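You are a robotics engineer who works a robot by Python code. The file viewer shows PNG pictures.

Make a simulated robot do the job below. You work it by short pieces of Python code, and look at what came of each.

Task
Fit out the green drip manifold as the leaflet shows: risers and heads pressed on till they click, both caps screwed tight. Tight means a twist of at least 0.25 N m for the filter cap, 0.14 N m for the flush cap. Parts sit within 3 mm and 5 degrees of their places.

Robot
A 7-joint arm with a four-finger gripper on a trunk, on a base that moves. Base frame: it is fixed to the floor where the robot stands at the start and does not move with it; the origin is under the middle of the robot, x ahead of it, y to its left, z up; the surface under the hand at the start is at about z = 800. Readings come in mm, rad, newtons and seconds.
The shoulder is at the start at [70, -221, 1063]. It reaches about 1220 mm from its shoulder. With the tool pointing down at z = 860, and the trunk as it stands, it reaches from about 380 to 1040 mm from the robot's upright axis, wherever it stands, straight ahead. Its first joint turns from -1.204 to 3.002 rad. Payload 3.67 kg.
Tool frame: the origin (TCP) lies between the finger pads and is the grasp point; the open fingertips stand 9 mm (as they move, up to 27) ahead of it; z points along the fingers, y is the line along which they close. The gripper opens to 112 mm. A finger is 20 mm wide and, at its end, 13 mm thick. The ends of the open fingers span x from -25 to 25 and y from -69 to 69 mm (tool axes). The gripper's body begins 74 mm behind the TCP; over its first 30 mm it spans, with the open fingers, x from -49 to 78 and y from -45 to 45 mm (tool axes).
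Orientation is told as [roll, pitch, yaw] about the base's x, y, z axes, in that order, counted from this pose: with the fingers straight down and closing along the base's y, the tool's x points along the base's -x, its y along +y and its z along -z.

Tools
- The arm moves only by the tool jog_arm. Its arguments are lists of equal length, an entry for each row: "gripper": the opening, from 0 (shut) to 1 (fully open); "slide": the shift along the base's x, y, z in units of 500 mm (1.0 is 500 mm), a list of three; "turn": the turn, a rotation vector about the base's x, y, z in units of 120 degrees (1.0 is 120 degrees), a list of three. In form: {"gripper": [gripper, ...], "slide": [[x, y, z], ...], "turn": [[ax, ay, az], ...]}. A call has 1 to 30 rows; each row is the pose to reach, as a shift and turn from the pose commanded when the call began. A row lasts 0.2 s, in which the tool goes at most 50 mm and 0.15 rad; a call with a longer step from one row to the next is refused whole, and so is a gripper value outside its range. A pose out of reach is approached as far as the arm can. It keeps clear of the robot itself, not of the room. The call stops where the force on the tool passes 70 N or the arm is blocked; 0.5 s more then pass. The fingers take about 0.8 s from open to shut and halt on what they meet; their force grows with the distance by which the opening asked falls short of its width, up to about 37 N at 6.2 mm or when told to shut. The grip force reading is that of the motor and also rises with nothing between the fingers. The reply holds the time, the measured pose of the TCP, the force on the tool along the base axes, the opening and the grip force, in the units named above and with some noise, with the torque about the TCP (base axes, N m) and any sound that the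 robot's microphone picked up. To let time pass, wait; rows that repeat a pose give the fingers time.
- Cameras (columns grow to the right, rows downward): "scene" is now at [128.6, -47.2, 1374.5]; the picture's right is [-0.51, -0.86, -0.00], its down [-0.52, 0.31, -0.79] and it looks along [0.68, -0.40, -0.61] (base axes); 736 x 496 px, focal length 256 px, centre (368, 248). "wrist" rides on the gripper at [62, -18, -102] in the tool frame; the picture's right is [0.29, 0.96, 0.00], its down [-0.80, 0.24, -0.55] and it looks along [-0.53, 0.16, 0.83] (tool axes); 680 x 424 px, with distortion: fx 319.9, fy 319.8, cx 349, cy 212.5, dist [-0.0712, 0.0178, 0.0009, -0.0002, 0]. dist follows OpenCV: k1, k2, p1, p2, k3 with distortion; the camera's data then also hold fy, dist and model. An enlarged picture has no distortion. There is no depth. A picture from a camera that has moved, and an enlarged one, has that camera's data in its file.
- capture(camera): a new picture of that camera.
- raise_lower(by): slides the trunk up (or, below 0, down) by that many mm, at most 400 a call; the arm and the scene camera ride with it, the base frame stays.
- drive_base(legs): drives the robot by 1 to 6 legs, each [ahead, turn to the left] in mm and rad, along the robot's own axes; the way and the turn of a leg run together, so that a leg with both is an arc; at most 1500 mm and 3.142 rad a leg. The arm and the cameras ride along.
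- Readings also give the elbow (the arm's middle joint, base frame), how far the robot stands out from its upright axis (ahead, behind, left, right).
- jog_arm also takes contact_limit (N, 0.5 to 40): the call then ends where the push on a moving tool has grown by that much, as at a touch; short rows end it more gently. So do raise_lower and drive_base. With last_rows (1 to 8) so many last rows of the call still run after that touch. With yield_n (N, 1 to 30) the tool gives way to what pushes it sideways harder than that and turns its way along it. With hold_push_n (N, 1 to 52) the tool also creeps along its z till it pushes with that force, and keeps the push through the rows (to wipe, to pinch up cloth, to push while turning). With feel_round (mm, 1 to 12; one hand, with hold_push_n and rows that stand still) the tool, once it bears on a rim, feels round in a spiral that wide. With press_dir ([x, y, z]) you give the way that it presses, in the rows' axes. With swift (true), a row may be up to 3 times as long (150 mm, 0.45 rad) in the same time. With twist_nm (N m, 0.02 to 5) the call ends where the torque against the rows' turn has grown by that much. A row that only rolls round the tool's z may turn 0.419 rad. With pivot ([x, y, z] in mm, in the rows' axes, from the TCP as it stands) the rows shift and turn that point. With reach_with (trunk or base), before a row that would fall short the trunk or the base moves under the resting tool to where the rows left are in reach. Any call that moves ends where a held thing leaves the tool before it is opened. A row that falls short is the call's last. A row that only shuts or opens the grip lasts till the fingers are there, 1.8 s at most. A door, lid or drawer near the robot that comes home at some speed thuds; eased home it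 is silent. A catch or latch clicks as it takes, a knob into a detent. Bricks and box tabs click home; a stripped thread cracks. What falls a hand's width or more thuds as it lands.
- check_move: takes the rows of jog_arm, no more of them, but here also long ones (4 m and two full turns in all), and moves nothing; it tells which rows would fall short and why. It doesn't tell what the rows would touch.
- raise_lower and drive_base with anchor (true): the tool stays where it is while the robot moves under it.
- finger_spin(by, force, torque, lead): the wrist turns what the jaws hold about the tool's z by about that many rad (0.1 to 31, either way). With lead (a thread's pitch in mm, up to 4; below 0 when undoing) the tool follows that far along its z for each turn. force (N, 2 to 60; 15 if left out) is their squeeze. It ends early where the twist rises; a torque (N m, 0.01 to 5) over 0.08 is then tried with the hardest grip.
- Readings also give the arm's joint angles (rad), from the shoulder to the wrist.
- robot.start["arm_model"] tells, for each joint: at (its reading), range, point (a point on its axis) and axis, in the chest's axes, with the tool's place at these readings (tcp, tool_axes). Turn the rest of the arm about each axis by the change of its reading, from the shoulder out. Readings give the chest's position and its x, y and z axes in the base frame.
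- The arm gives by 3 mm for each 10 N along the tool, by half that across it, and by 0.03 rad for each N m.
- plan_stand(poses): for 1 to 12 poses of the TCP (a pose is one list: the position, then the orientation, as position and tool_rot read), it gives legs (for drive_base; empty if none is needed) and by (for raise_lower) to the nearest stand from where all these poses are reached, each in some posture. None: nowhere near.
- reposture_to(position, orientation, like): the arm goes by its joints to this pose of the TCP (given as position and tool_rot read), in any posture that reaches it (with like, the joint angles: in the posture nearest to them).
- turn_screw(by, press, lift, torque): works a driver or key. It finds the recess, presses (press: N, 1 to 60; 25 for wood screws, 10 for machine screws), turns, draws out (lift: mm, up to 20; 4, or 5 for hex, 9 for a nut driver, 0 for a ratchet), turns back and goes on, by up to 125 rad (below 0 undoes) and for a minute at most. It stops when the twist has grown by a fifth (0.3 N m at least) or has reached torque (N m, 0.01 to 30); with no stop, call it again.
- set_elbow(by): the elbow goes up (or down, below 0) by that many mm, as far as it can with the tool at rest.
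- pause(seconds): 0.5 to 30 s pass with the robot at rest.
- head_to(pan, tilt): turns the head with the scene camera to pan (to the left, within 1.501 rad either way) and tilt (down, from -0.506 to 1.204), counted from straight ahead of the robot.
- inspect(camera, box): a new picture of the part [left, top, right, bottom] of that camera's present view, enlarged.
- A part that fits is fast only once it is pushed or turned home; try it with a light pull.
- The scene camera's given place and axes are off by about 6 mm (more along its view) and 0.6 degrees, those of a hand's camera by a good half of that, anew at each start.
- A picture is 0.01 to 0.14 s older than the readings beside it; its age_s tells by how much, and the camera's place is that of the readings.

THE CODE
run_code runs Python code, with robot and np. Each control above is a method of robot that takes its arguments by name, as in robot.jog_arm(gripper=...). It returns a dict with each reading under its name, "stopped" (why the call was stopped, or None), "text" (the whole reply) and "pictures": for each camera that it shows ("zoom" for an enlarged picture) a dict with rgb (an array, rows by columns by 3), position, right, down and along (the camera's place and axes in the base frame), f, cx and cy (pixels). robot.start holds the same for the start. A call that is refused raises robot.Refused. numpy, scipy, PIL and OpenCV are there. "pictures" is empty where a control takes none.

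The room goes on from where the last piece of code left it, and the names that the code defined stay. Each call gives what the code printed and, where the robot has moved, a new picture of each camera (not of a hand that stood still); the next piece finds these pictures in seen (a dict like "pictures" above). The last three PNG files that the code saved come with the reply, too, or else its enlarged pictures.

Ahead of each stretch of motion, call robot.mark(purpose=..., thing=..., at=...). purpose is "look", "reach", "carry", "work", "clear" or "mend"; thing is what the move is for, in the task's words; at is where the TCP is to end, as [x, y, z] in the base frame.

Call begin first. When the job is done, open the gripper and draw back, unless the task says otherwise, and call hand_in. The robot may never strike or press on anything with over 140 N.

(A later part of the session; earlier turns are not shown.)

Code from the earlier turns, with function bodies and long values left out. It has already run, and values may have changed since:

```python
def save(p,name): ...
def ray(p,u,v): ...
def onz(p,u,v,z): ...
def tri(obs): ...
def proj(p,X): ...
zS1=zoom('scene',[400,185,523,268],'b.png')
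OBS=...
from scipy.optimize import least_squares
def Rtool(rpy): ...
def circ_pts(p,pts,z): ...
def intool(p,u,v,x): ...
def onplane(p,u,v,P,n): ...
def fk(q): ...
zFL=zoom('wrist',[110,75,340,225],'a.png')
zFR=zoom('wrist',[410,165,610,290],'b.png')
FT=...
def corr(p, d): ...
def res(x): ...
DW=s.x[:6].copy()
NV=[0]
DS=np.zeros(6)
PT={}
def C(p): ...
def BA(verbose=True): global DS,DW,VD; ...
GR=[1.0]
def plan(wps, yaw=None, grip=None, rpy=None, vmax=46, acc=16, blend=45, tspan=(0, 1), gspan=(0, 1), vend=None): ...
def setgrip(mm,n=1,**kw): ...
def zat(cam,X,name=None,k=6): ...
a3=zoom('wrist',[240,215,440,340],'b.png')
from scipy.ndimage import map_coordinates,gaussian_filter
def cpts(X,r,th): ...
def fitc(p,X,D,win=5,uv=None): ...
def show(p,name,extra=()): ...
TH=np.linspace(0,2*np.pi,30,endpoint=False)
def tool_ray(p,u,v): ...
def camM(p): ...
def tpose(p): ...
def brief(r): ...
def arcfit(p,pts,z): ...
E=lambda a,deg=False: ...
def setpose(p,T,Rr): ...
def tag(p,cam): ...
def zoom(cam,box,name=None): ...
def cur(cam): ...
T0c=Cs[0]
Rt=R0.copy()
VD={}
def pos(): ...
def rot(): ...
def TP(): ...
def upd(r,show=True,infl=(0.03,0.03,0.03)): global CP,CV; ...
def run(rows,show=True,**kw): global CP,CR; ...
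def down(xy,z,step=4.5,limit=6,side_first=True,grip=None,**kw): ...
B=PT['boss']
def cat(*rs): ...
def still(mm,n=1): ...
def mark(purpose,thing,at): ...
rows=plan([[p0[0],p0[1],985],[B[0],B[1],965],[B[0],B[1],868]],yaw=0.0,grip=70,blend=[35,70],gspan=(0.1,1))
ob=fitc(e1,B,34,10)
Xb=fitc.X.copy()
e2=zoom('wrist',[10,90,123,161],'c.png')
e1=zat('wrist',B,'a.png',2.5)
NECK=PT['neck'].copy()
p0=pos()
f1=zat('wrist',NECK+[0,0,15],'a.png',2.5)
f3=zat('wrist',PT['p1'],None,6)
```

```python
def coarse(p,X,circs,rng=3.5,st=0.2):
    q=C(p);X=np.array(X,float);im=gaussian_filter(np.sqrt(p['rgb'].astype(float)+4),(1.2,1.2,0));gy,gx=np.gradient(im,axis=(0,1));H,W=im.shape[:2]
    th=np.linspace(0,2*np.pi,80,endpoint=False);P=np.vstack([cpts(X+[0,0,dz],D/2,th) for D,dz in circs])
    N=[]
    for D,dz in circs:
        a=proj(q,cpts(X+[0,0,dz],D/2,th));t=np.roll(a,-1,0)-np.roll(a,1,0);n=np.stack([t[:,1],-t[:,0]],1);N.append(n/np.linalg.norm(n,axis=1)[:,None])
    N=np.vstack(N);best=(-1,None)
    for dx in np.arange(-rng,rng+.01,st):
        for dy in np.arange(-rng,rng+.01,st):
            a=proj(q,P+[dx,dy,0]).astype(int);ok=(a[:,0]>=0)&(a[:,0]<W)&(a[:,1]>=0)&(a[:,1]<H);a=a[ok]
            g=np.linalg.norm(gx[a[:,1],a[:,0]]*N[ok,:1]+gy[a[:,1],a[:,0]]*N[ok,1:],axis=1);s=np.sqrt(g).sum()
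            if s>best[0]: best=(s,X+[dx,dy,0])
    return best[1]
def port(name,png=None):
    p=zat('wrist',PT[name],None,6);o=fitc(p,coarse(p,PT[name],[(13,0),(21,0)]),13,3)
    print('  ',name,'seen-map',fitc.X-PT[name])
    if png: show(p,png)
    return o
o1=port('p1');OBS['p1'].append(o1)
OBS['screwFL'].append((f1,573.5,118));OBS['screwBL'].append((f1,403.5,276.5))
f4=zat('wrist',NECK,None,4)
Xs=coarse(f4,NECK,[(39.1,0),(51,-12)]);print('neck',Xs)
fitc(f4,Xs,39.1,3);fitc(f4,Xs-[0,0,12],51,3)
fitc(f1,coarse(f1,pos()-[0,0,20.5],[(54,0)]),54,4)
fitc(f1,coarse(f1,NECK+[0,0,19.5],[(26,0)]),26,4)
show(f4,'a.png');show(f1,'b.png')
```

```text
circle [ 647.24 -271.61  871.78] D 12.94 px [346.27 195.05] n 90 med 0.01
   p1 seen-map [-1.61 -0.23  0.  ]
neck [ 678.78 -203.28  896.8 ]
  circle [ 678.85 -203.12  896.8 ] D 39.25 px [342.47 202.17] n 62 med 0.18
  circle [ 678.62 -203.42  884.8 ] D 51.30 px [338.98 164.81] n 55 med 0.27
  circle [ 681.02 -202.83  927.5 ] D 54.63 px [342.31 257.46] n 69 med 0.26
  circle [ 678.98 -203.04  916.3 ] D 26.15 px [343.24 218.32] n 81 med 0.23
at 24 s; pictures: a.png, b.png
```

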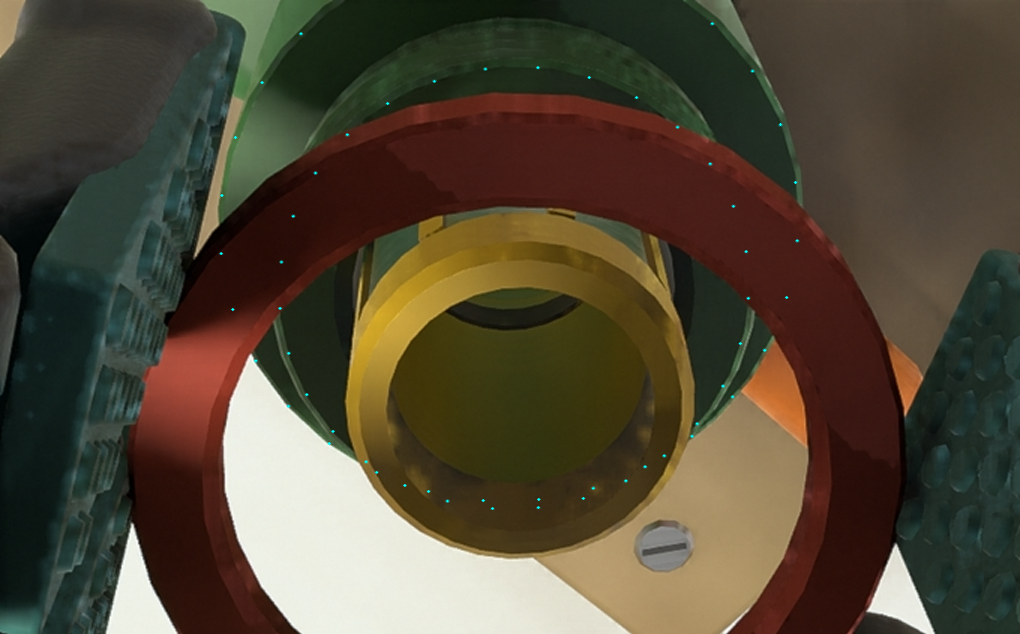

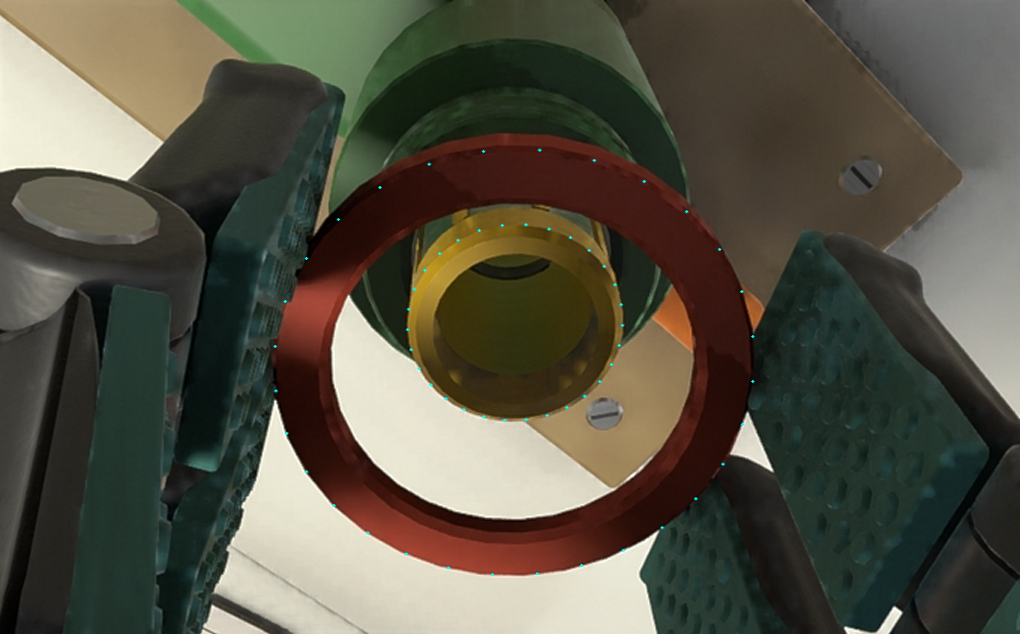

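```python
aim=pos()[:2]+[-2.0,-0.3]
run(plan([[aim[0],aim[1],923.5]],acc=8))
o1=port('p1');dd=(fitc.X-[647.24,-271.61,871.78])[:2];print(dd)
assert np.linalg.norm(dd)<1.5
OBS['p1'].append(o1)
r=down(aim+dd,906.5,step=2.0,limit=2.5)
f1=zat('wrist',NECK,'a.png',2.5)
f2=zat('scene',NECK,'b.png',8)
```

```text
t: 24.6 | position: [680.1, -204.1, 922.2] | tool_rot: [-0.002, 0.003, -0.001] | wrist_force: [-0.7, -0.1, -0.4] | wrist_torque: [-0.01, -0.02, 0.01] | grip_width: 51.7 | gripper_force: 6.8
   cmd [ 678.48 -203.48  923.5 ] meas-cmd [ 1.62 -0.62 -1.3 ] rot err mrad [-2.  3. -1.] q [2.632, 0.002, 0.037, 1.967, -0.033, -0.668, 0.058]
  circle [ 647.58 -271.15  871.78] D 12.98 px [349.79 199.15] n 90 med 0.02
   p1 seen-map [-1.26  0.23  0.  ]
[0.34 0.46]
t: 27.1 | position: [678.7, -203.0, 908.0] | tool_rot: [-0.002, 0.001, -0.001] | wrist_force: [-0.2, -0.3, 1.0] | wrist_torque: [-0.04, 0.0, 0.01] | grip_width: 51.7 | gripper_force: 7.6 | stopped in row 9: the force on the tool changed by as much as was asked; the commanded pose now lies on the row's line, as far along as the tool got
   cmd [ 678.82 -203.02  908.  ] meas-cmd [-0.12  0.02  0.  ] rot err mrad [-2.  1. -1.] q [2.611, -0.002, 0.038, 1.972, -0.033, -0.642, 0.059]
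at 27 s; pictures: scene, wrist, a.png, b.png
```

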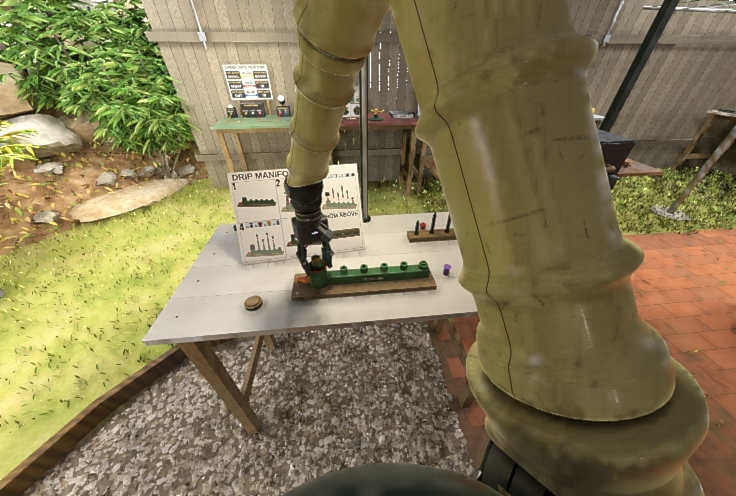

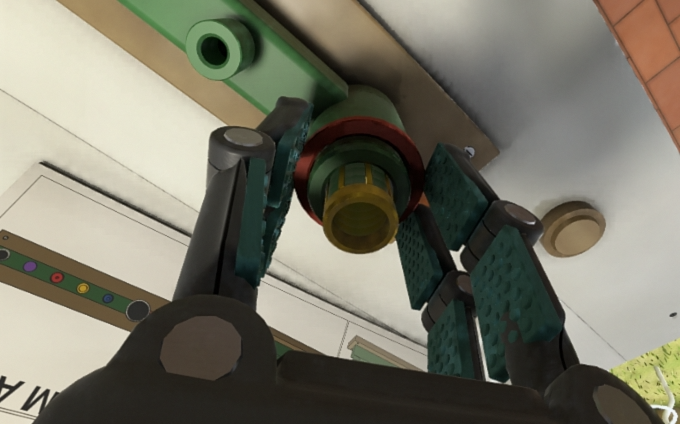

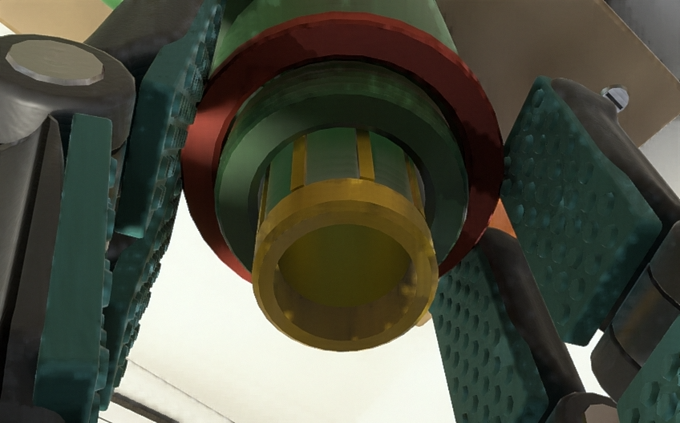

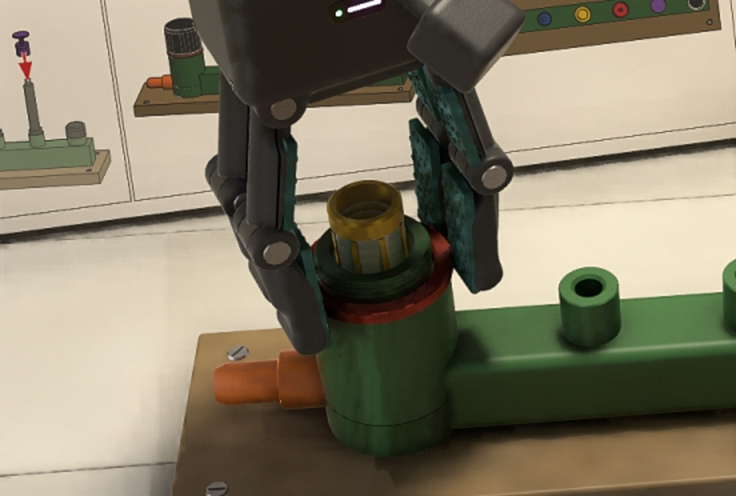

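```python
import re,inspect as _i
def BA(verbose=True,extra=None):
    global DW,DS,VD
    names=[k for k in OBS if len(OBS[k])>1]
    views=sorted({p['view'] for k in names for p,_,_ in OBS[k]})
    x0=np.r_[DW,DS,56.3,8.6,10,np.concatenate([VD.get(v,np.zeros(6)) for v in views]),np.concatenate([tri([(C(p),u,v) for p,u,v in OBS[k]])[0] for k in names])]
    o=15+6*len(views)
    sg=np.array([[.7,.7,.6,.0015,.0015,.0015] if v[0]=='w' else [.3,.3,.3,.0005,.0005,.0005] for v in views])
    def f(x,det=False):
        r=[];cache={};D={}
        for i,k in enumerate(names):
            X=x[o+3*i:o+3*i+3]
            for p,u,v in OBS[k]:
                if id(p) not in cache:
                    j=views.index(p['view'])
                    cache[id(p)]=corr(corr(p,x[:6] if p['cam']=='wrist' else x[6:12]),x[15+6*j:21+6*j])
                e=proj(cache[id(p)],X)[0]-[u,v];r+=list(e/1.0);D.setdefault(k,[]).append(round(float(np.linalg.norm(e)),1))
        if det: return D
        cf={id(p):corr(p,x[:6]) for p in (zFL,zFR)}
        for p,u,v,xx,s in FT:
            xx=np.sign(xx)*(15+(x[14] if abs(xx)>10 else -x[14]))
            r+=list((proj(cf[id(p)],T0c+Rt@np.array([xx,s*x[12],x[13]]))[0]-[u,v])/2.5)
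        vv=x[15:o].reshape(-1,6)/sg
        G=lambda k:x[o+3*names.index(k):o+3*names.index(k)+3]
        reg=np.r_[G('p1')-2*G('p2')+G('p3'),G('p2')-2*G('p3')+G('p4'),G('p1')[2]-G('p4')[2]]/0.15
        return np.r_[r,x[:3]/3.5,x[3:6]/0.006,x[6:9]/6,x[9:12]/0.01,(x[12]-56)/0.7,(x[13]-9)/1,(x[14]-10)/1,vv.ravel(),reg]
    s=least_squares(f,x0,x_scale='jac',loss='soft_l1',f_scale=2,max_nfev=25);x=s.x
    DW=x[:6];DS=x[6:12];VD={v:x[15+6*j:21+6*j] for j,v in enumerate(views)}
    D=f(x,True)
    for i,k in enumerate(names):
        PT[k]=x[o+3*i:o+3*i+3]
        if verbose: print(k,PT[k],D[k])
    print('DW',DW[:3],DW[3:]*57.3,'DS',DS[:3],DS[3:]*57.3,x[12:15],'cost',s.cost)
BA()
for z in (832,835,838):
    arcfit(a3,[(108,345),(130,317),(180,304),(235,320),(268,360),(250,392),(195,407),(135,392)],z)
    arcfit(zS1,[(408,203),(425,190),(450,187),(478,195),(487,210),(470,225),(440,226)],z)
print(onz(C(zS1),425,65,PT['r3'][2]+30),2*PT['r3']-PT['r2'])
```

```text
screwFR [ 509.02 -491.06  818.6 ] [0.0, 0.0]
flush [ 549.4  -489.71  871.86] [0.5, 0.4]
p4 [ 574.32 -434.81  871.88] [0.4, 0.6]
p3 [ 598.98 -380.33  871.88] [0.2, 0.3]
purple [ 527.8  -575.12  832.25] [0.8, 0.6, 0.4, 0.4]
tscrew [ 486.1  -787.97  800.08] [0.5, 0.2]
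screen [ 502.9  -728.24  881.92] [0.7, 1.0, 0.1, 0.7]
blue [ 382.   -678.89  837.46] [0.1, 0.1]
r1 [ 733.62 -617.25  880.57] [0.5, 0.3]
r2 [ 709.12 -672.18  910.11] [0.2, 0.1]
r3 [ 684.31 -727.02  940.2 ] [0.4, 0.2]
rackc [ 725.   -579.29  819.96] [2.0, 1.9, 0.4]
rackb [ 768.3  -599.96  821.53] [0.3, 0.2]
screwBR [ 575.34 -520.47  817.96] [0.5, 0.2]
rackd [ 623.94 -798.02  820.56] [0.7, 0.3]
yellow [ 606.96 -826.33  827.09] [0.8, 0.4]
neck [ 679.92 -203.07  897.03] [0.3, 0.6, 0.3]
p1 [ 648.43 -271.35  871.89] [0.6, 0.3, 0.8, 0.3, 0.1, 0.3, 0.1]
p2 [ 623.68 -325.84  871.89] [0.4, 0.5]
screwFL [ 673.1  -130.85  818.56] [0.3, 0.3, 0.6, 0.4]
screwBL [ 738.84 -160.47  818.49] [0.3, 0.5, 0.2, 0.7]
boss [711.21 -13.93 816.3 ] [0.1, 0.3, 0.3, 0.2, 0.2, 0.0]
DW [-3.4  -1.49  4.94] [ 0.04 -0.13 -0.15] DS [ 0.27 -0.91  3.1 ] [ 0.13 -0.11 -0.09] [56.39  8.62  9.96] cost 20.4951674709451
  arc [ 683.41 -875.98  832.  ] D 51.27 [187.39 358.31]
  arc [ 682.38 -878.9   832.  ] D 53.10 [449.04 206.42]
  arc [ 680.14 -873.68  835.  ] D 50.57 [187.39 358.31]
  arc [ 679.32 -874.3   835.  ] D 52.81 [449.04 206.42]
  arc [ 676.87 -871.37  838.  ] D 49.87 [187.39 358.31]
  arc [ 676.27 -869.7   838.  ] D 52.51 [449.04 206.42]
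[ 659.8  -781.97  970.2 ] [ 659.5  -781.86  970.29]
at 27 s; pictures: none, as the robot has not moved
```

```python
CAP=np.array([679.6,-873.4,835.5]);p0=pos()
mark('clear','red seal ring',p0)
setgrip(72)
mark('reach','filter cap',[CAP[0],CAP[1],841])
rows=plan([[p0[0],p0[1],1030],[CAP[0]-20,-600,1065],[CAP[0],CAP[1],1060],[CAP[0],CAP[1],895]],yaw=-1.0,blend=[60,100,55],tspan=(0.1,0.8))
t=robot.check_move(**rows)['text'];print(len(rows['gripper']),t)
assert t.startswith('every')
run(rows)
g1=zat('wrist',CAP,'a.png',3)
```

```text
t: 27.8 | position: [678.9, -202.0, 908.5] | tool_rot: [-0.002, 0.003, -0.001] | wrist_force: [-0.6, 0.3, -0.7] | mean force: [0.19, 0.07, 0.36] | wrist_torque: [0.01, 0.02, 0.01] | grip_width: 71.8 | gripper_force: 0.0
   cmd [ 678.82 -203.02  908.  ] meas-cmd [0.08 1.02 0.5 ] rot err mrad [-2.  3. -1.] q [2.611, -0.002, 0.038, 1.972, -0.031, -0.641, 0.061]
23 every row is in reach
t: 32.7 | position: [680.3, -874.0, 892.7] | tool_rot: [-0.001, 0.004, -1.0] | wrist_force: [0.7, 0.7, -0.7] | wrist_torque: [0.0, -0.02, -0.01] | grip_width: 71.8 | gripper_force: 0.0
   cmd [ 679.6 -873.4  895. ] meas-cmd [ 0.7 -0.6 -2.3] rot err mrad [2.83 3.   0.  ] q [2.328, 0.651, -0.539, 1.087, 0.016, -1.065, 0.173]
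at 33 s; pictures: scene, wrist, a.png
```

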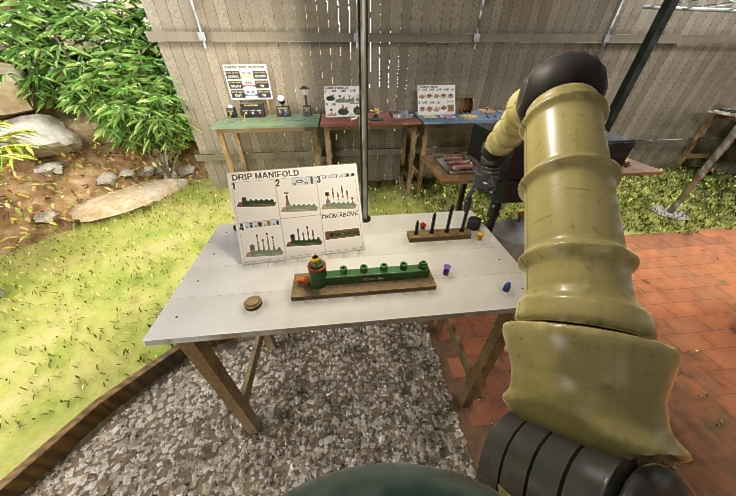

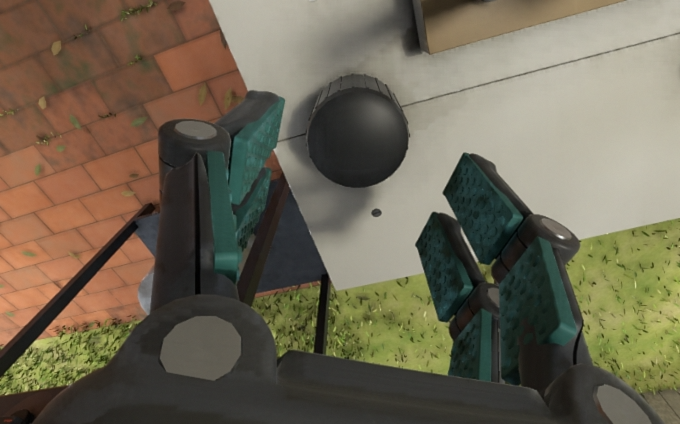

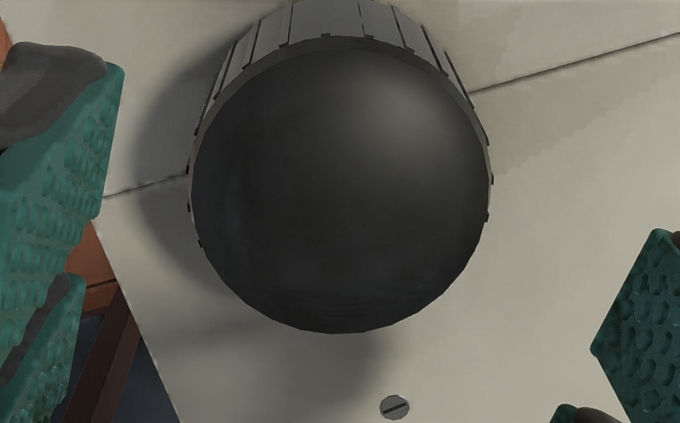

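```python
o=fitc(g1,coarse(g1,CAP,[(50.5,0)]),50.5,4);Xc=fitc.X.copy()
g2=zoom('wrist',[300,0,480,112],'b.png')
show(g1,'a.png')
g3=zat('scene',NECK,'c.png',8)
```

```text
circle [ 678.02 -871.8   835.5 ] D 52.10 px [339.87 204.09] n 87 med 0.06
at 33 s; pictures: b.png, a.png, c.png
```

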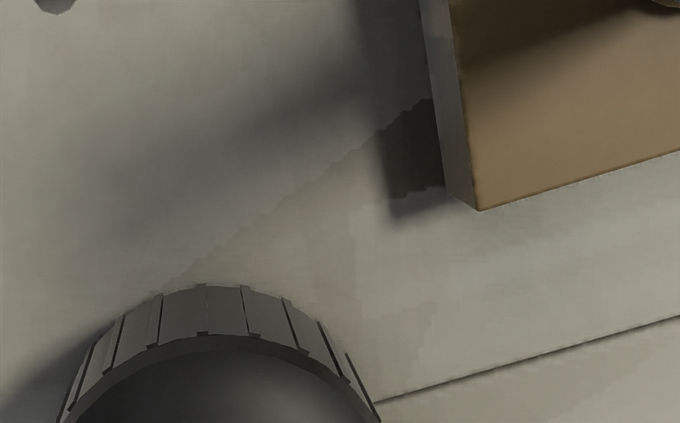

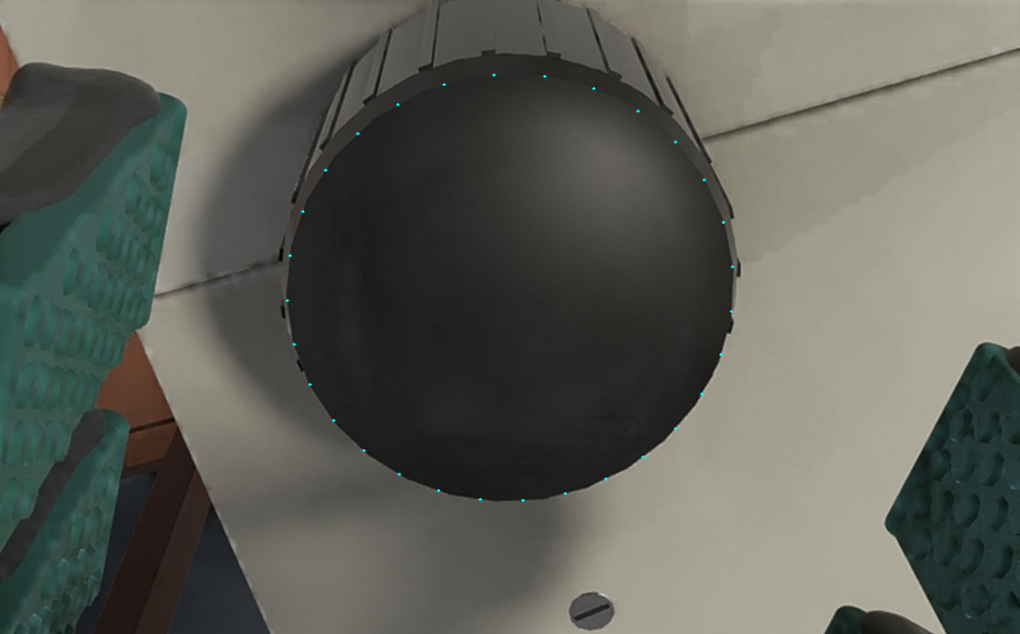

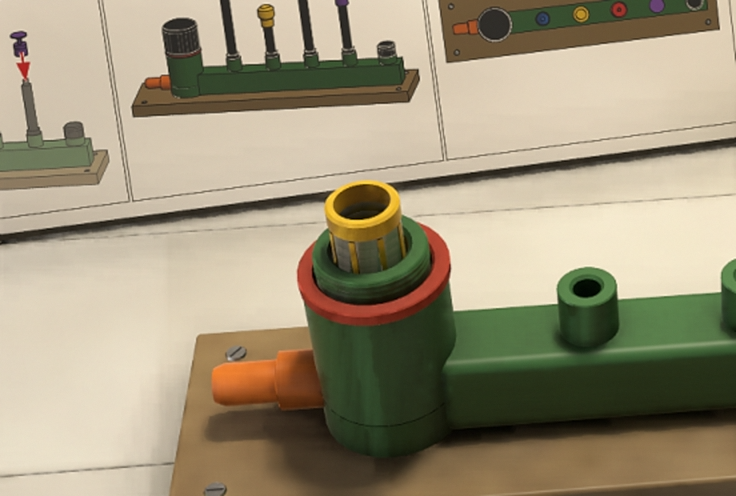

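```python
run(plan([[677.4,-871.3,843]],grip=64,acc=12))
setgrip(47.5)
g1=zat('wrist',CAP,None,2.5)
T,R=TP()
o=fitc(g1,coarse(g1,T+R@[0,0,6],[(51.3,0)]),51.3,4);print(R.T@(fitc.X-T));show(g1,'a.png')
```

```text
t: 34.7 | position: [675.6, -870.3, 840.3] | tool_rot: [-0.001, 0.004, -1.0] | wrist_force: [-0.1, 0.3, -0.2] | wrist_torque: [-0.01, 0.01, -0.01] | grip_width: 64.0 | gripper_force: 0.1
   cmd [ 677.4 -871.3  843. ] meas-cmd [-1.8  1.  -2.7] rot err mrad [2.83 3.   0.  ] q [2.276, 0.67, -0.511, 1.112, 0.024, -0.995, 0.169]
t: 35.9 | position: [675.4, -870.6, 840.4] | tool_rot: [0.001, 0.002, -1.0] | wrist_force: [-1.8, 0.5, 0.2] | mean force: [-0.15, 0.28, 0.42] | wrist_torque: [0.0, 0.04, -0.01] | grip_width: 49.9 | gripper_force: 10.3
   cmd [ 677.4 -871.3  843. ] meas-cmd [-2.   0.7 -2.6] rot err mrad [ 2.22  0.24 -0.  ] q [2.278, 0.67, -0.511, 1.114, 0.024, -0.991, 0.168]
  circle [ 679.37 -872.49  837.  ] D 52.19 px [341.2  213.34] n 84 med 0.31
[-2.07  1.01  6.  ]
at 36 s; pictures: scene, wrist, a.png
```

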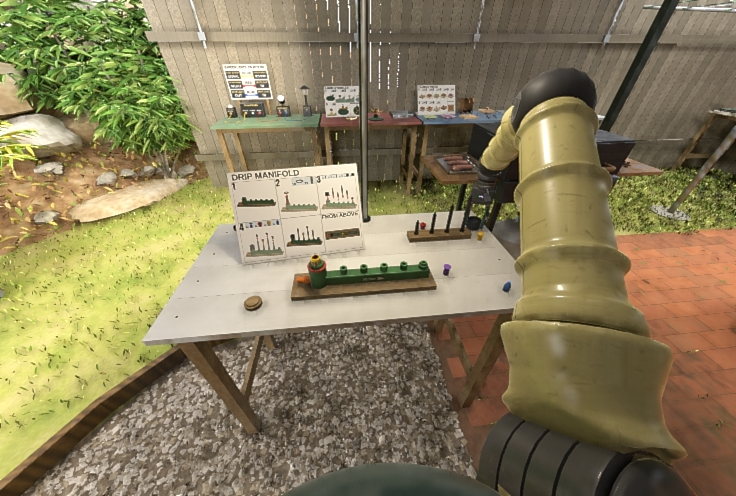

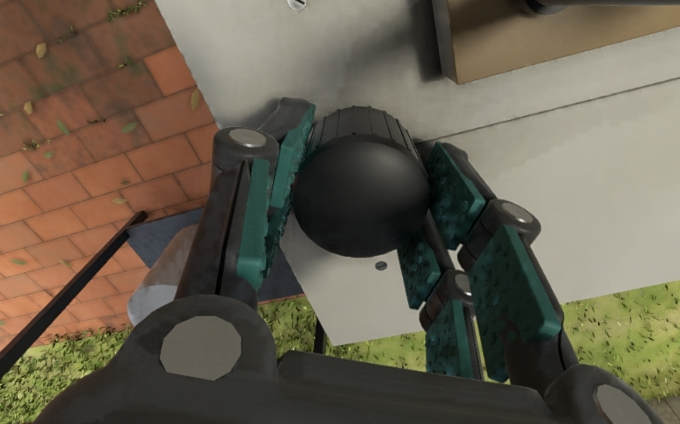

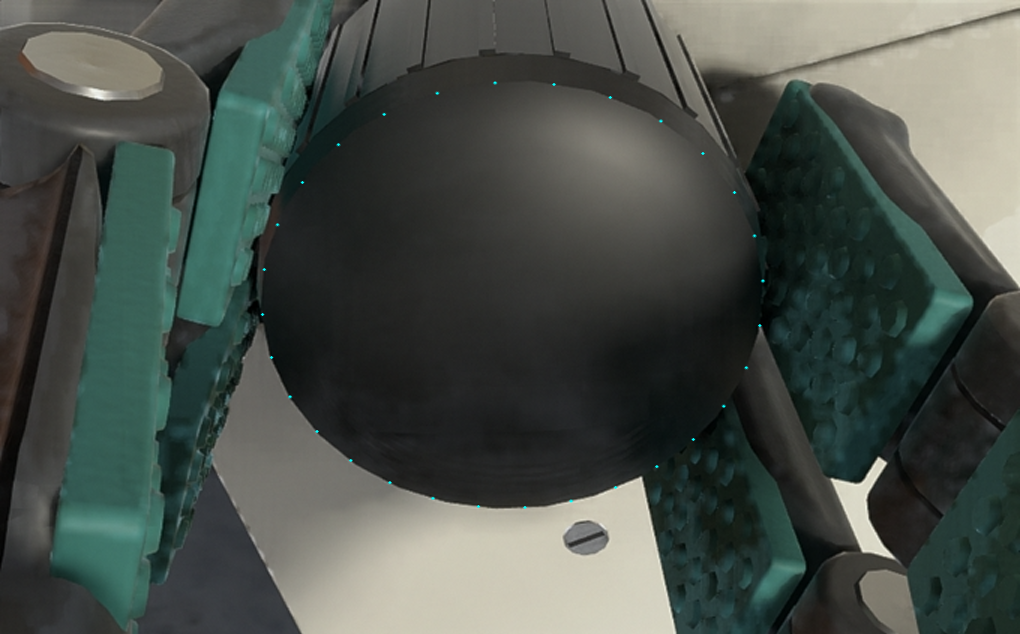

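```python
NECK=PT['neck'].copy();p0=pos()
mark('carry','filter cap',[NECK[0],NECK[1],935])
rows=plan([[p0[0],p0[1],1065],[p0[0]-30,-600,1070],[NECK[0],NECK[1],1035],[NECK[0],NECK[1],975]],yaw=2.0,grip=44,blend=[50,100,45],tspan=(0.03,0.98))
t=robot.check_move(**rows)['text'];print(len(rows['gripper']),t)
assert t.startswith('every')
run(rows)
h1=zat('wrist',NECK,'a.png',2.5)
h2=zat('scene',NECK+[0,0,30],'b.png',6)
```

```text
25 every row is in reach
t: 41.4 | position: [680.0, -201.1, 974.6] | tool_rot: [0.001, -0.001, 1.997] | wrist_force: [0.8, -0.6, -0.2] | wrist_torque: [-0.02, 0.0, -0.02] | grip_width: 49.9 | gripper_force: 27.7
   cmd [ 679.92 -203.07  975.  ] meas-cmd [ 0.08  1.97 -0.4 ] rot err mrad [ 0.5   1.32 -3.  ] q [2.634, 0.367, 0.344, 1.946, -0.628, -0.895, -1.424]
at 41 s; pictures: scene, wrist, a.png, b.png
```

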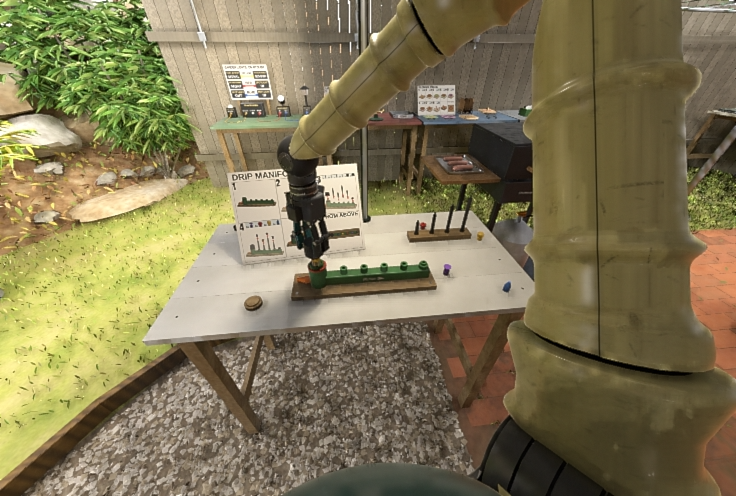

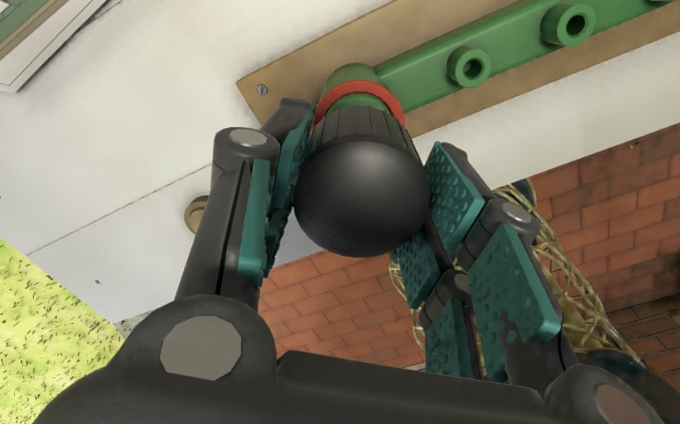

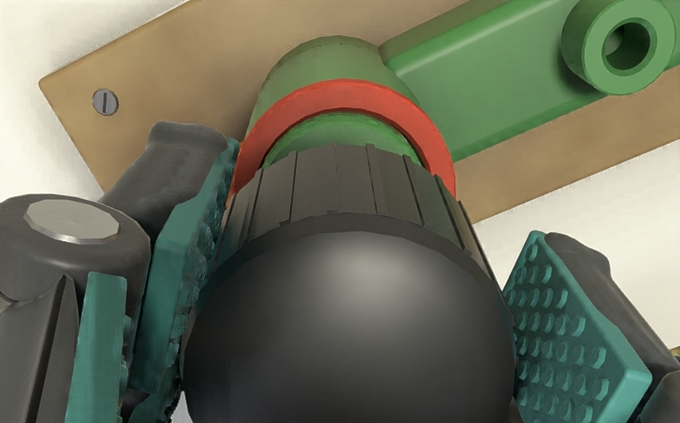

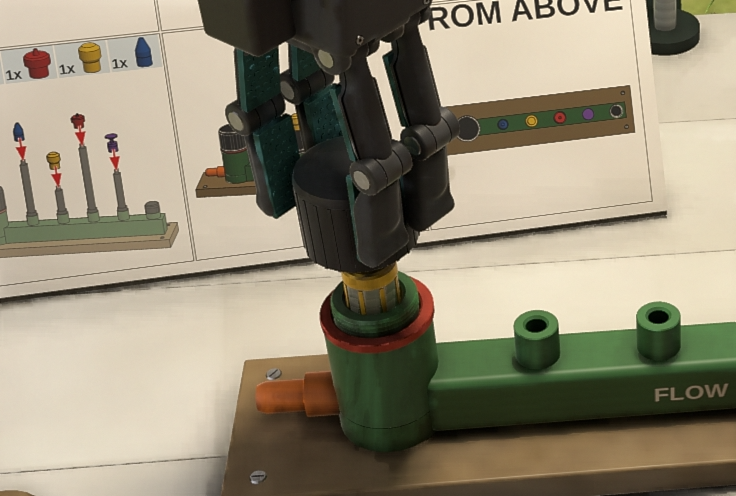

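```python
OBS['p1'].append(port('p1','a.png'));OBS['p2'].append(port('p2','b.png'));OBS['screwBL'].append((h1,104.5,102))
import time;t0=time.time();BA();print(time.time()-t0)
def seen_at(X):
    # where a map point is in the commanded frame, by the present view's correction
    p=cur('wrist');q1=C(p);q0=corr(p,DW)
    return q0['position']+camM(q0)@camM(q1).T@(np.asarray(X)-q1['position'])
print(VD['w%d'%NV[0]]*[1,1,1,1e3,1e3,1e3],seen_at(PT['neck']),pos())
```

```text
circle [ 649.41 -273.21  871.89] D 12.94 px [340.55 195.74] n 90 med 0.01
   p1 seen-map [ 0.98 -1.85  0.  ]
  circle [ 624.69 -327.9   871.89] D 12.92 px [351.99 156.68] n 90 med 0.01
   p2 seen-map [ 1.02 -2.05  0.  ]
screwFR [ 509.52 -491.49  817.8 ] [0.1, 0.1]
flush [ 549.85 -490.1   871.14] [0.5, 0.4]
p4 [ 574.83 -435.28  871.07] [0.5, 0.5]
p3 [ 599.49 -380.74  871.07] [0.3, 0.3]
purple [ 528.27 -575.54  831.51] [0.8, 0.6, 0.4, 0.4]
tscrew [ 486.58 -788.55  799.32] [0.5, 0.2]
screen [ 503.28 -728.59  881.38] [0.7, 1.0, 0.2, 0.7]
blue [ 382.37 -679.25  836.83] [0.2, 0.2]
r1 [ 734.26 -617.71  879.88] [0.5, 0.2]
r2 [ 709.7  -672.62  909.49] [0.2, 0.1]
r3 [ 684.85 -727.45  939.63] [0.4, 0.2]
rackc [ 725.7  -579.79  819.11] [2.1, 1.8, 0.4]
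rackb [ 769.1  -600.49  820.7 ] [0.3, 0.2]
screwBR [ 575.9  -520.88  817.07] [0.4, 0.2]
rackd [ 624.64 -798.72  819.74] [0.7, 0.3]
yellow [ 607.69 -827.14  826.21] [0.8, 0.4]
neck [ 680.44 -203.17  896.34] [0.4, 0.6, 0.3]
p1 [ 648.93 -271.59  871.07] [0.6, 0.2, 1.0, 0.3, 0.1, 0.3, 0.1, 0.0]
p2 [ 624.18 -326.18  871.08] [0.5, 0.7, 0.2]
screwFL [ 673.67 -130.97  817.72] [0.3, 0.3, 0.6, 0.4]
screwBL [ 739.29 -160.64  818.06] [0.6, 0.7, 0.2, 0.5, 0.3]
boss [711.89 -13.9  815.24] [0.3, 0.2, 0.3, 0.2, 0.2, 0.1]
DW [-3.19 -1.56  5.58] [ 0.01 -0.21 -0.17] DS [ 0.56 -0.47  3.4 ] [ 0.15 -0.13 -0.1 ] [56.07  8.58  9.9 ] cost 23.063508246855392
4.406150817871094
[-0.48  0.65  0.56 -0.65 -1.02  0.59] [ 680.6  -204.32  896.4 ] [ 679.92 -203.07  975.  ]
at 41 s; pictures: a.png, b.png
```

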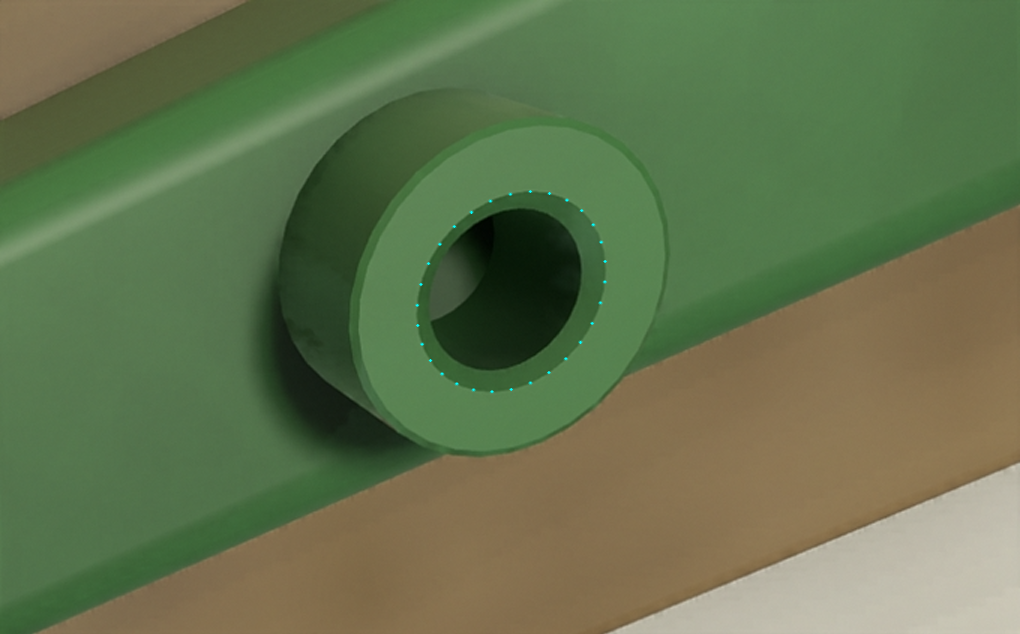

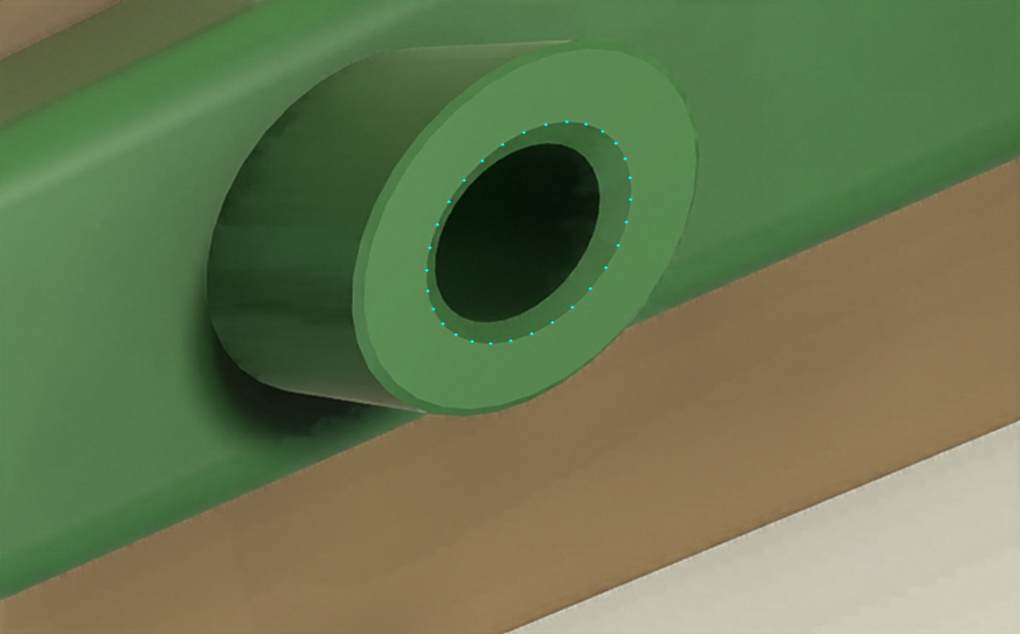

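```python
r=down([681.0,-204.5],926,step=4,limit=5,side_first=False)
h1=zat('wrist',NECK,'a.png',2.5)
h2=zat('scene',NECK+[0,0,10],'b.png',8)
o=port('p1')
```

```text
t: 44.1 | position: [679.2, -203.6, 938.3] | tool_rot: [0.0, -0.001, 1.997] | wrist_force: [-0.6, 2.0, 1.2] | wrist_torque: [0.03, -0.05, 0.04] | grip_width: 49.9 | gripper_force: 28.1 | stopped in row 11: the force on the tool changed by as much as was asked; the commanded pose now lies on the row's line, as far along as the tool got
   cmd [ 681.   -204.5   938.31] meas-cmd [-1.8   0.9  -0.01] rot err mrad [ 0.91  0.41 -3.  ] q [2.59, 0.356, 0.325, 1.962, -0.653, -0.829, -1.41]
  circle [ 650.07 -272.59  871.07] D 12.88 px [335.01 199.18] n 90 med 0.04
   p1 seen-map [ 1.14 -1.    0.  ]
at 44 s; pictures: scene, wrist, a.png, b.png
```

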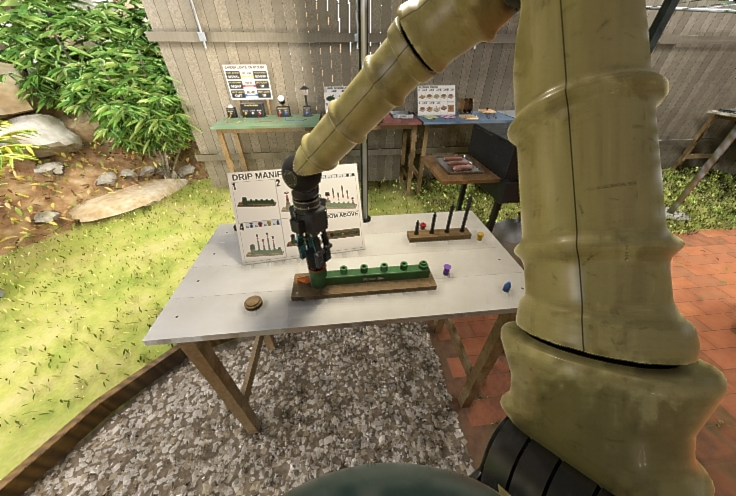

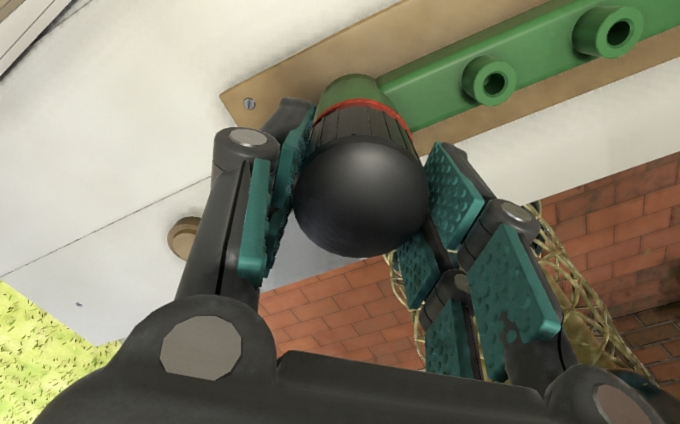

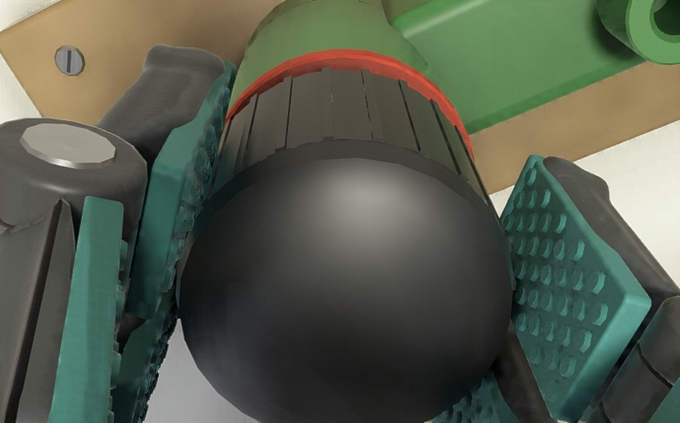

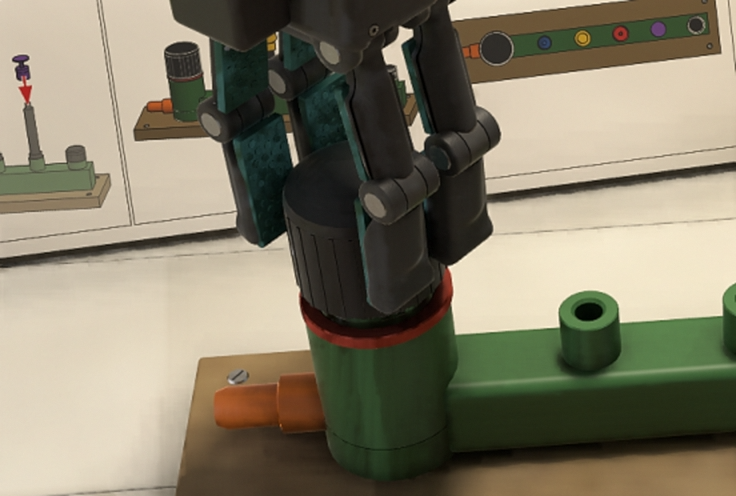

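```python
OBS['p1'].append(o);OBS['p2'].append(port('p2'));OBS['screwBL'].append((h1,67.5,61))
BA(False)
N=seen_at(PT['neck']);print(N,pos())
T,R=TP();q0=corr(h1,DW)
for zt in (38,40,42,44):
    c,D=circ_pts(q0,[(236,113),(270,84),(310,70.5),(345,68),(383,76),(420,95),(450,125)],T[2]-zt);print(zt,c,D)
Tt=2*PT['neck']-N-(PT['neck']-T)
show(h2,'b.png',[cpts(Tt-[0,0,z],26,TH) for z in (3,42)]+[cpts(PT['neck']-[0,0,8.7],27.2,TH)])
```

```text
circle [ 625.39 -327.01  871.08] D 12.87 px [343.82 192.29] n 90 med 0.02
   p2 seen-map [ 1.21 -0.83  0.  ]
DW [-3.15 -1.57  5.89] [ 0.   -0.23 -0.18] DS [ 0.67 -0.15  3.59] [ 0.16 -0.14 -0.09] [55.92  8.56  9.87] cost 24.375859316113228
[ 681.18 -203.98  895.55] [ 681.   -204.5   938.31]
38 [ 683.06 -205.79] 49.361174904511174
40 [ 682.43 -205.14] 50.0934216693681
42 [ 681.8  -204.49] 50.82566843433726
44 [ 681.17 -203.84] 51.55791519924339
at 44 s; pictures: b.png
```

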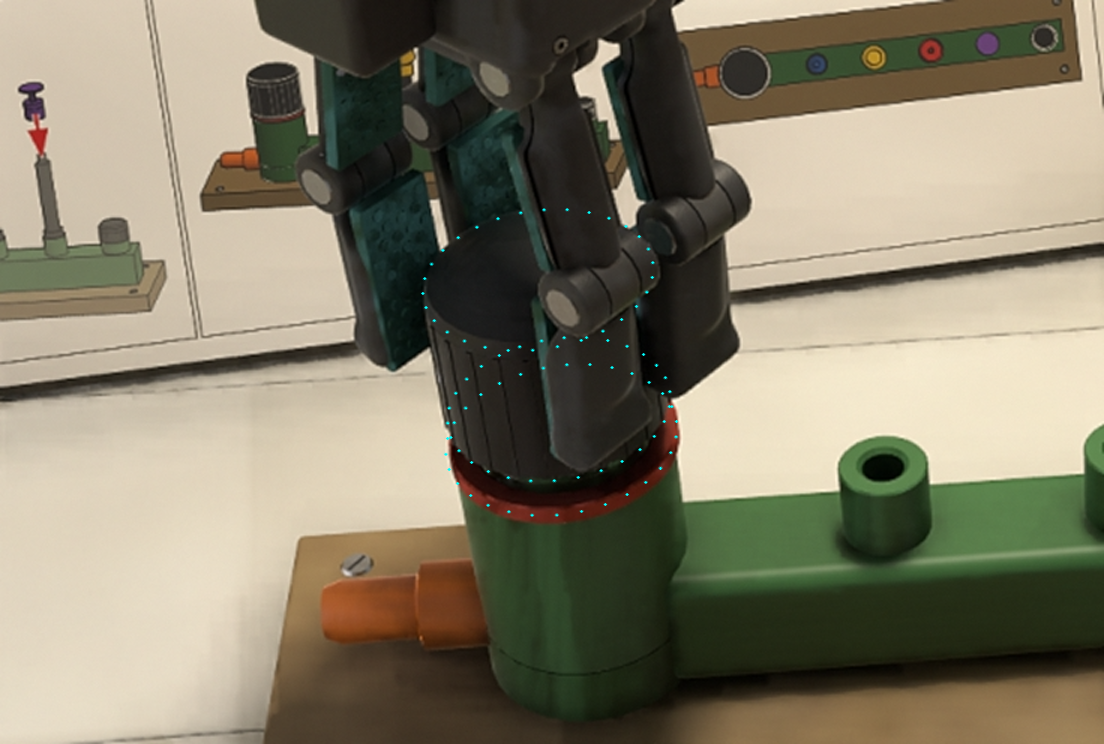

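```python
mark('work','filter cap',[681,-204,930])
d=[-0.2/500,0.7/500,0]
r=run(dict(gripper=[GR[0]]*5,slide=[d]*5,turn=[[0,0,0]]*5),hold_push_n=6)
def locate(names,verbose=True):
    # shift of the true tool from the commanded one, from port circles (13 mm) in the wrist picture
    ob=[];A=[];b=[]
    for n in names:
        p=zat('wrist',PT[n],None,6);o=fitc(p,coarse(p,PT[n],[(13,0),(21,0)],4,0.25),13,3);q=C(p)
        X=q['position']+(fitc.X-q['position'])*13/fitc.D;dd=(X-q['position'])/np.linalg.norm(X-q['position'])
        W=(np.eye(3)-np.outer(dd,dd))/0.15+np.outer(dd,dd)/0.5
        A.append(W);b.append(W@(PT[n]-X));ob.append(o)
    s=np.linalg.lstsq(np.vstack(A),np.concatenate(b),rcond=None)[0]
    print('  true-cmd',s,'true tcp',pos()+s);locate.ob=ob
    return s
s=locate(['p1','p2'])
h2=zat('scene',NECK+[0,0,10],'b.png',8)
```

```text
t: 45.2 | position: [679.3, -203.6, 938.4] | tool_rot: [0.001, -0.001, 1.997] | wrist_force: [-2.8, 2.7, 5.8] | mean force: [-3.19, 2.75, 4.91] | wrist_torque: [0.02, 0.01, 0.02] | grip_width: 49.9 | gripper_force: 27.7
   cmd [ 680.8 -203.8  938.4] meas-cmd [-1.5  0.2  0. ] rot err mrad [ 0.5   1.32 -3.  ] q [2.59, 0.356, 0.325, 1.962, -0.653, -0.829, -1.41]
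  circle [ 649.65 -271.78  870.6 ] D 12.90 px [331.82 210.66] n 90 med 0.01
  circle [ 624.93 -326.28  870.61] D 12.89 px [337.65 201.02] n 90 med 0.02
  true-cmd [0.14 0.37 1.18] true tcp [ 680.94 -203.43  939.58]
at 45 s; pictures: scene, wrist, b.png
```

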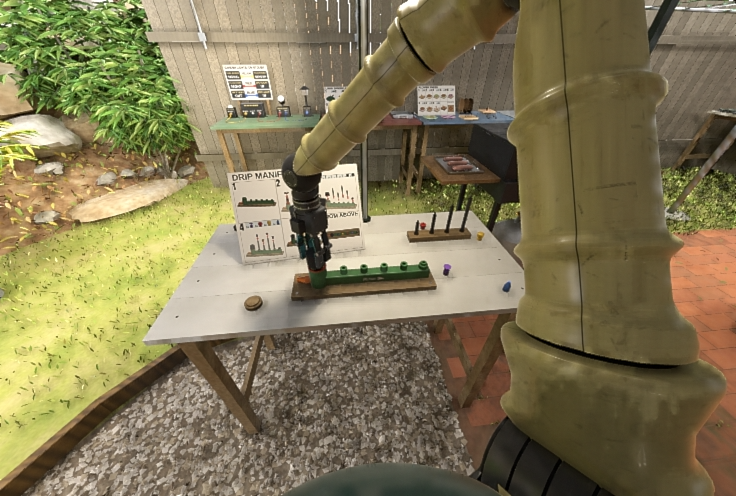

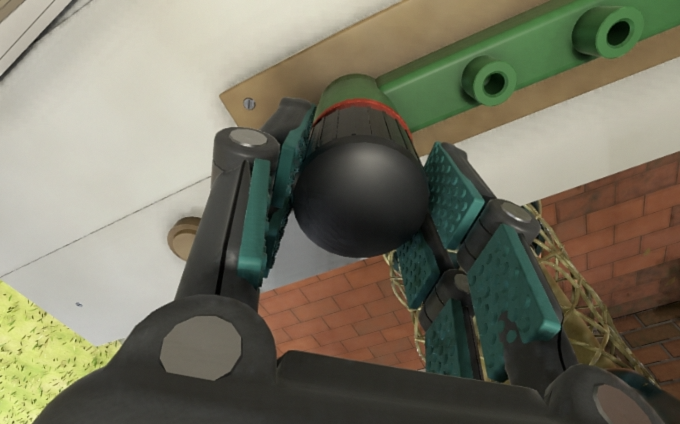

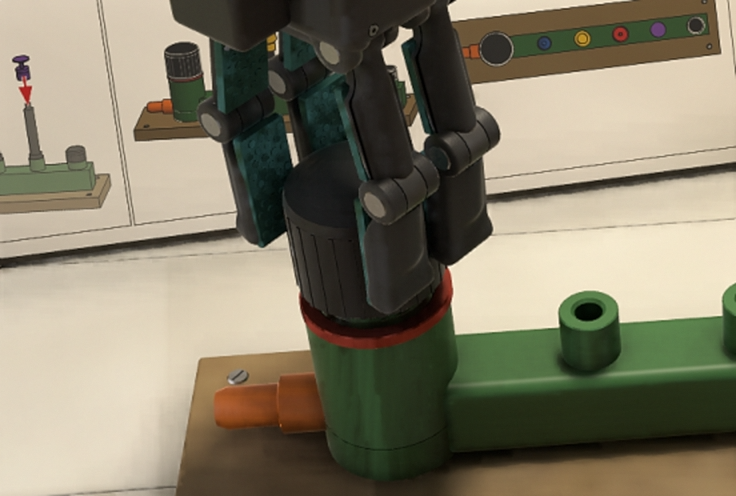

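```python
r=run(dict(gripper=[GR[0]]*3,slide=[[0,0,0]]*3,turn=[[0,0,0]]*3),hold_push_n=8,feel_round=2.5)
s=locate(['p1','p2'])
h2=zat('scene',NECK+[0,0,10],'b.png',8)
```

```text
t: 50.2 | position: [679.2, -203.7, 938.3] | tool_rot: [0.0, -0.001, 1.988] | wrist_force: [0.1, 1.8, -2.8] | mean force: [-0.18, 0.3, 7.72] | wrist_torque: [0.02, -0.08, 0.01] | grip_width: 49.9 | gripper_force: 27.6 | the tool went since the first touch: [-0.1, 0.0, 0.0] | stopped in row 3: it sank and bears again, or is held from two sides; the commanded pose is now the measured one
   cmd [ 679.2 -203.7  938.3] meas-cmd [-0.  0. -0.] rot err mrad [  0.91   0.41 -12.  ] q [2.594, 0.353, 0.321, 1.963, -0.649, -0.826, -1.403]
  circle [ 648.74 -272.03  870.6 ] D 12.90 px [339.45 216.5 ] n 90 med 0.05
  circle [ 624.52 -326.83  870.61] D 12.90 px [346.19 183.38] n 90 med 0.01
  true-cmd [0.71 0.74 1.02] true tcp [ 679.91 -202.96  939.32]
at 50 s; pictures: scene, wrist, b.png
```

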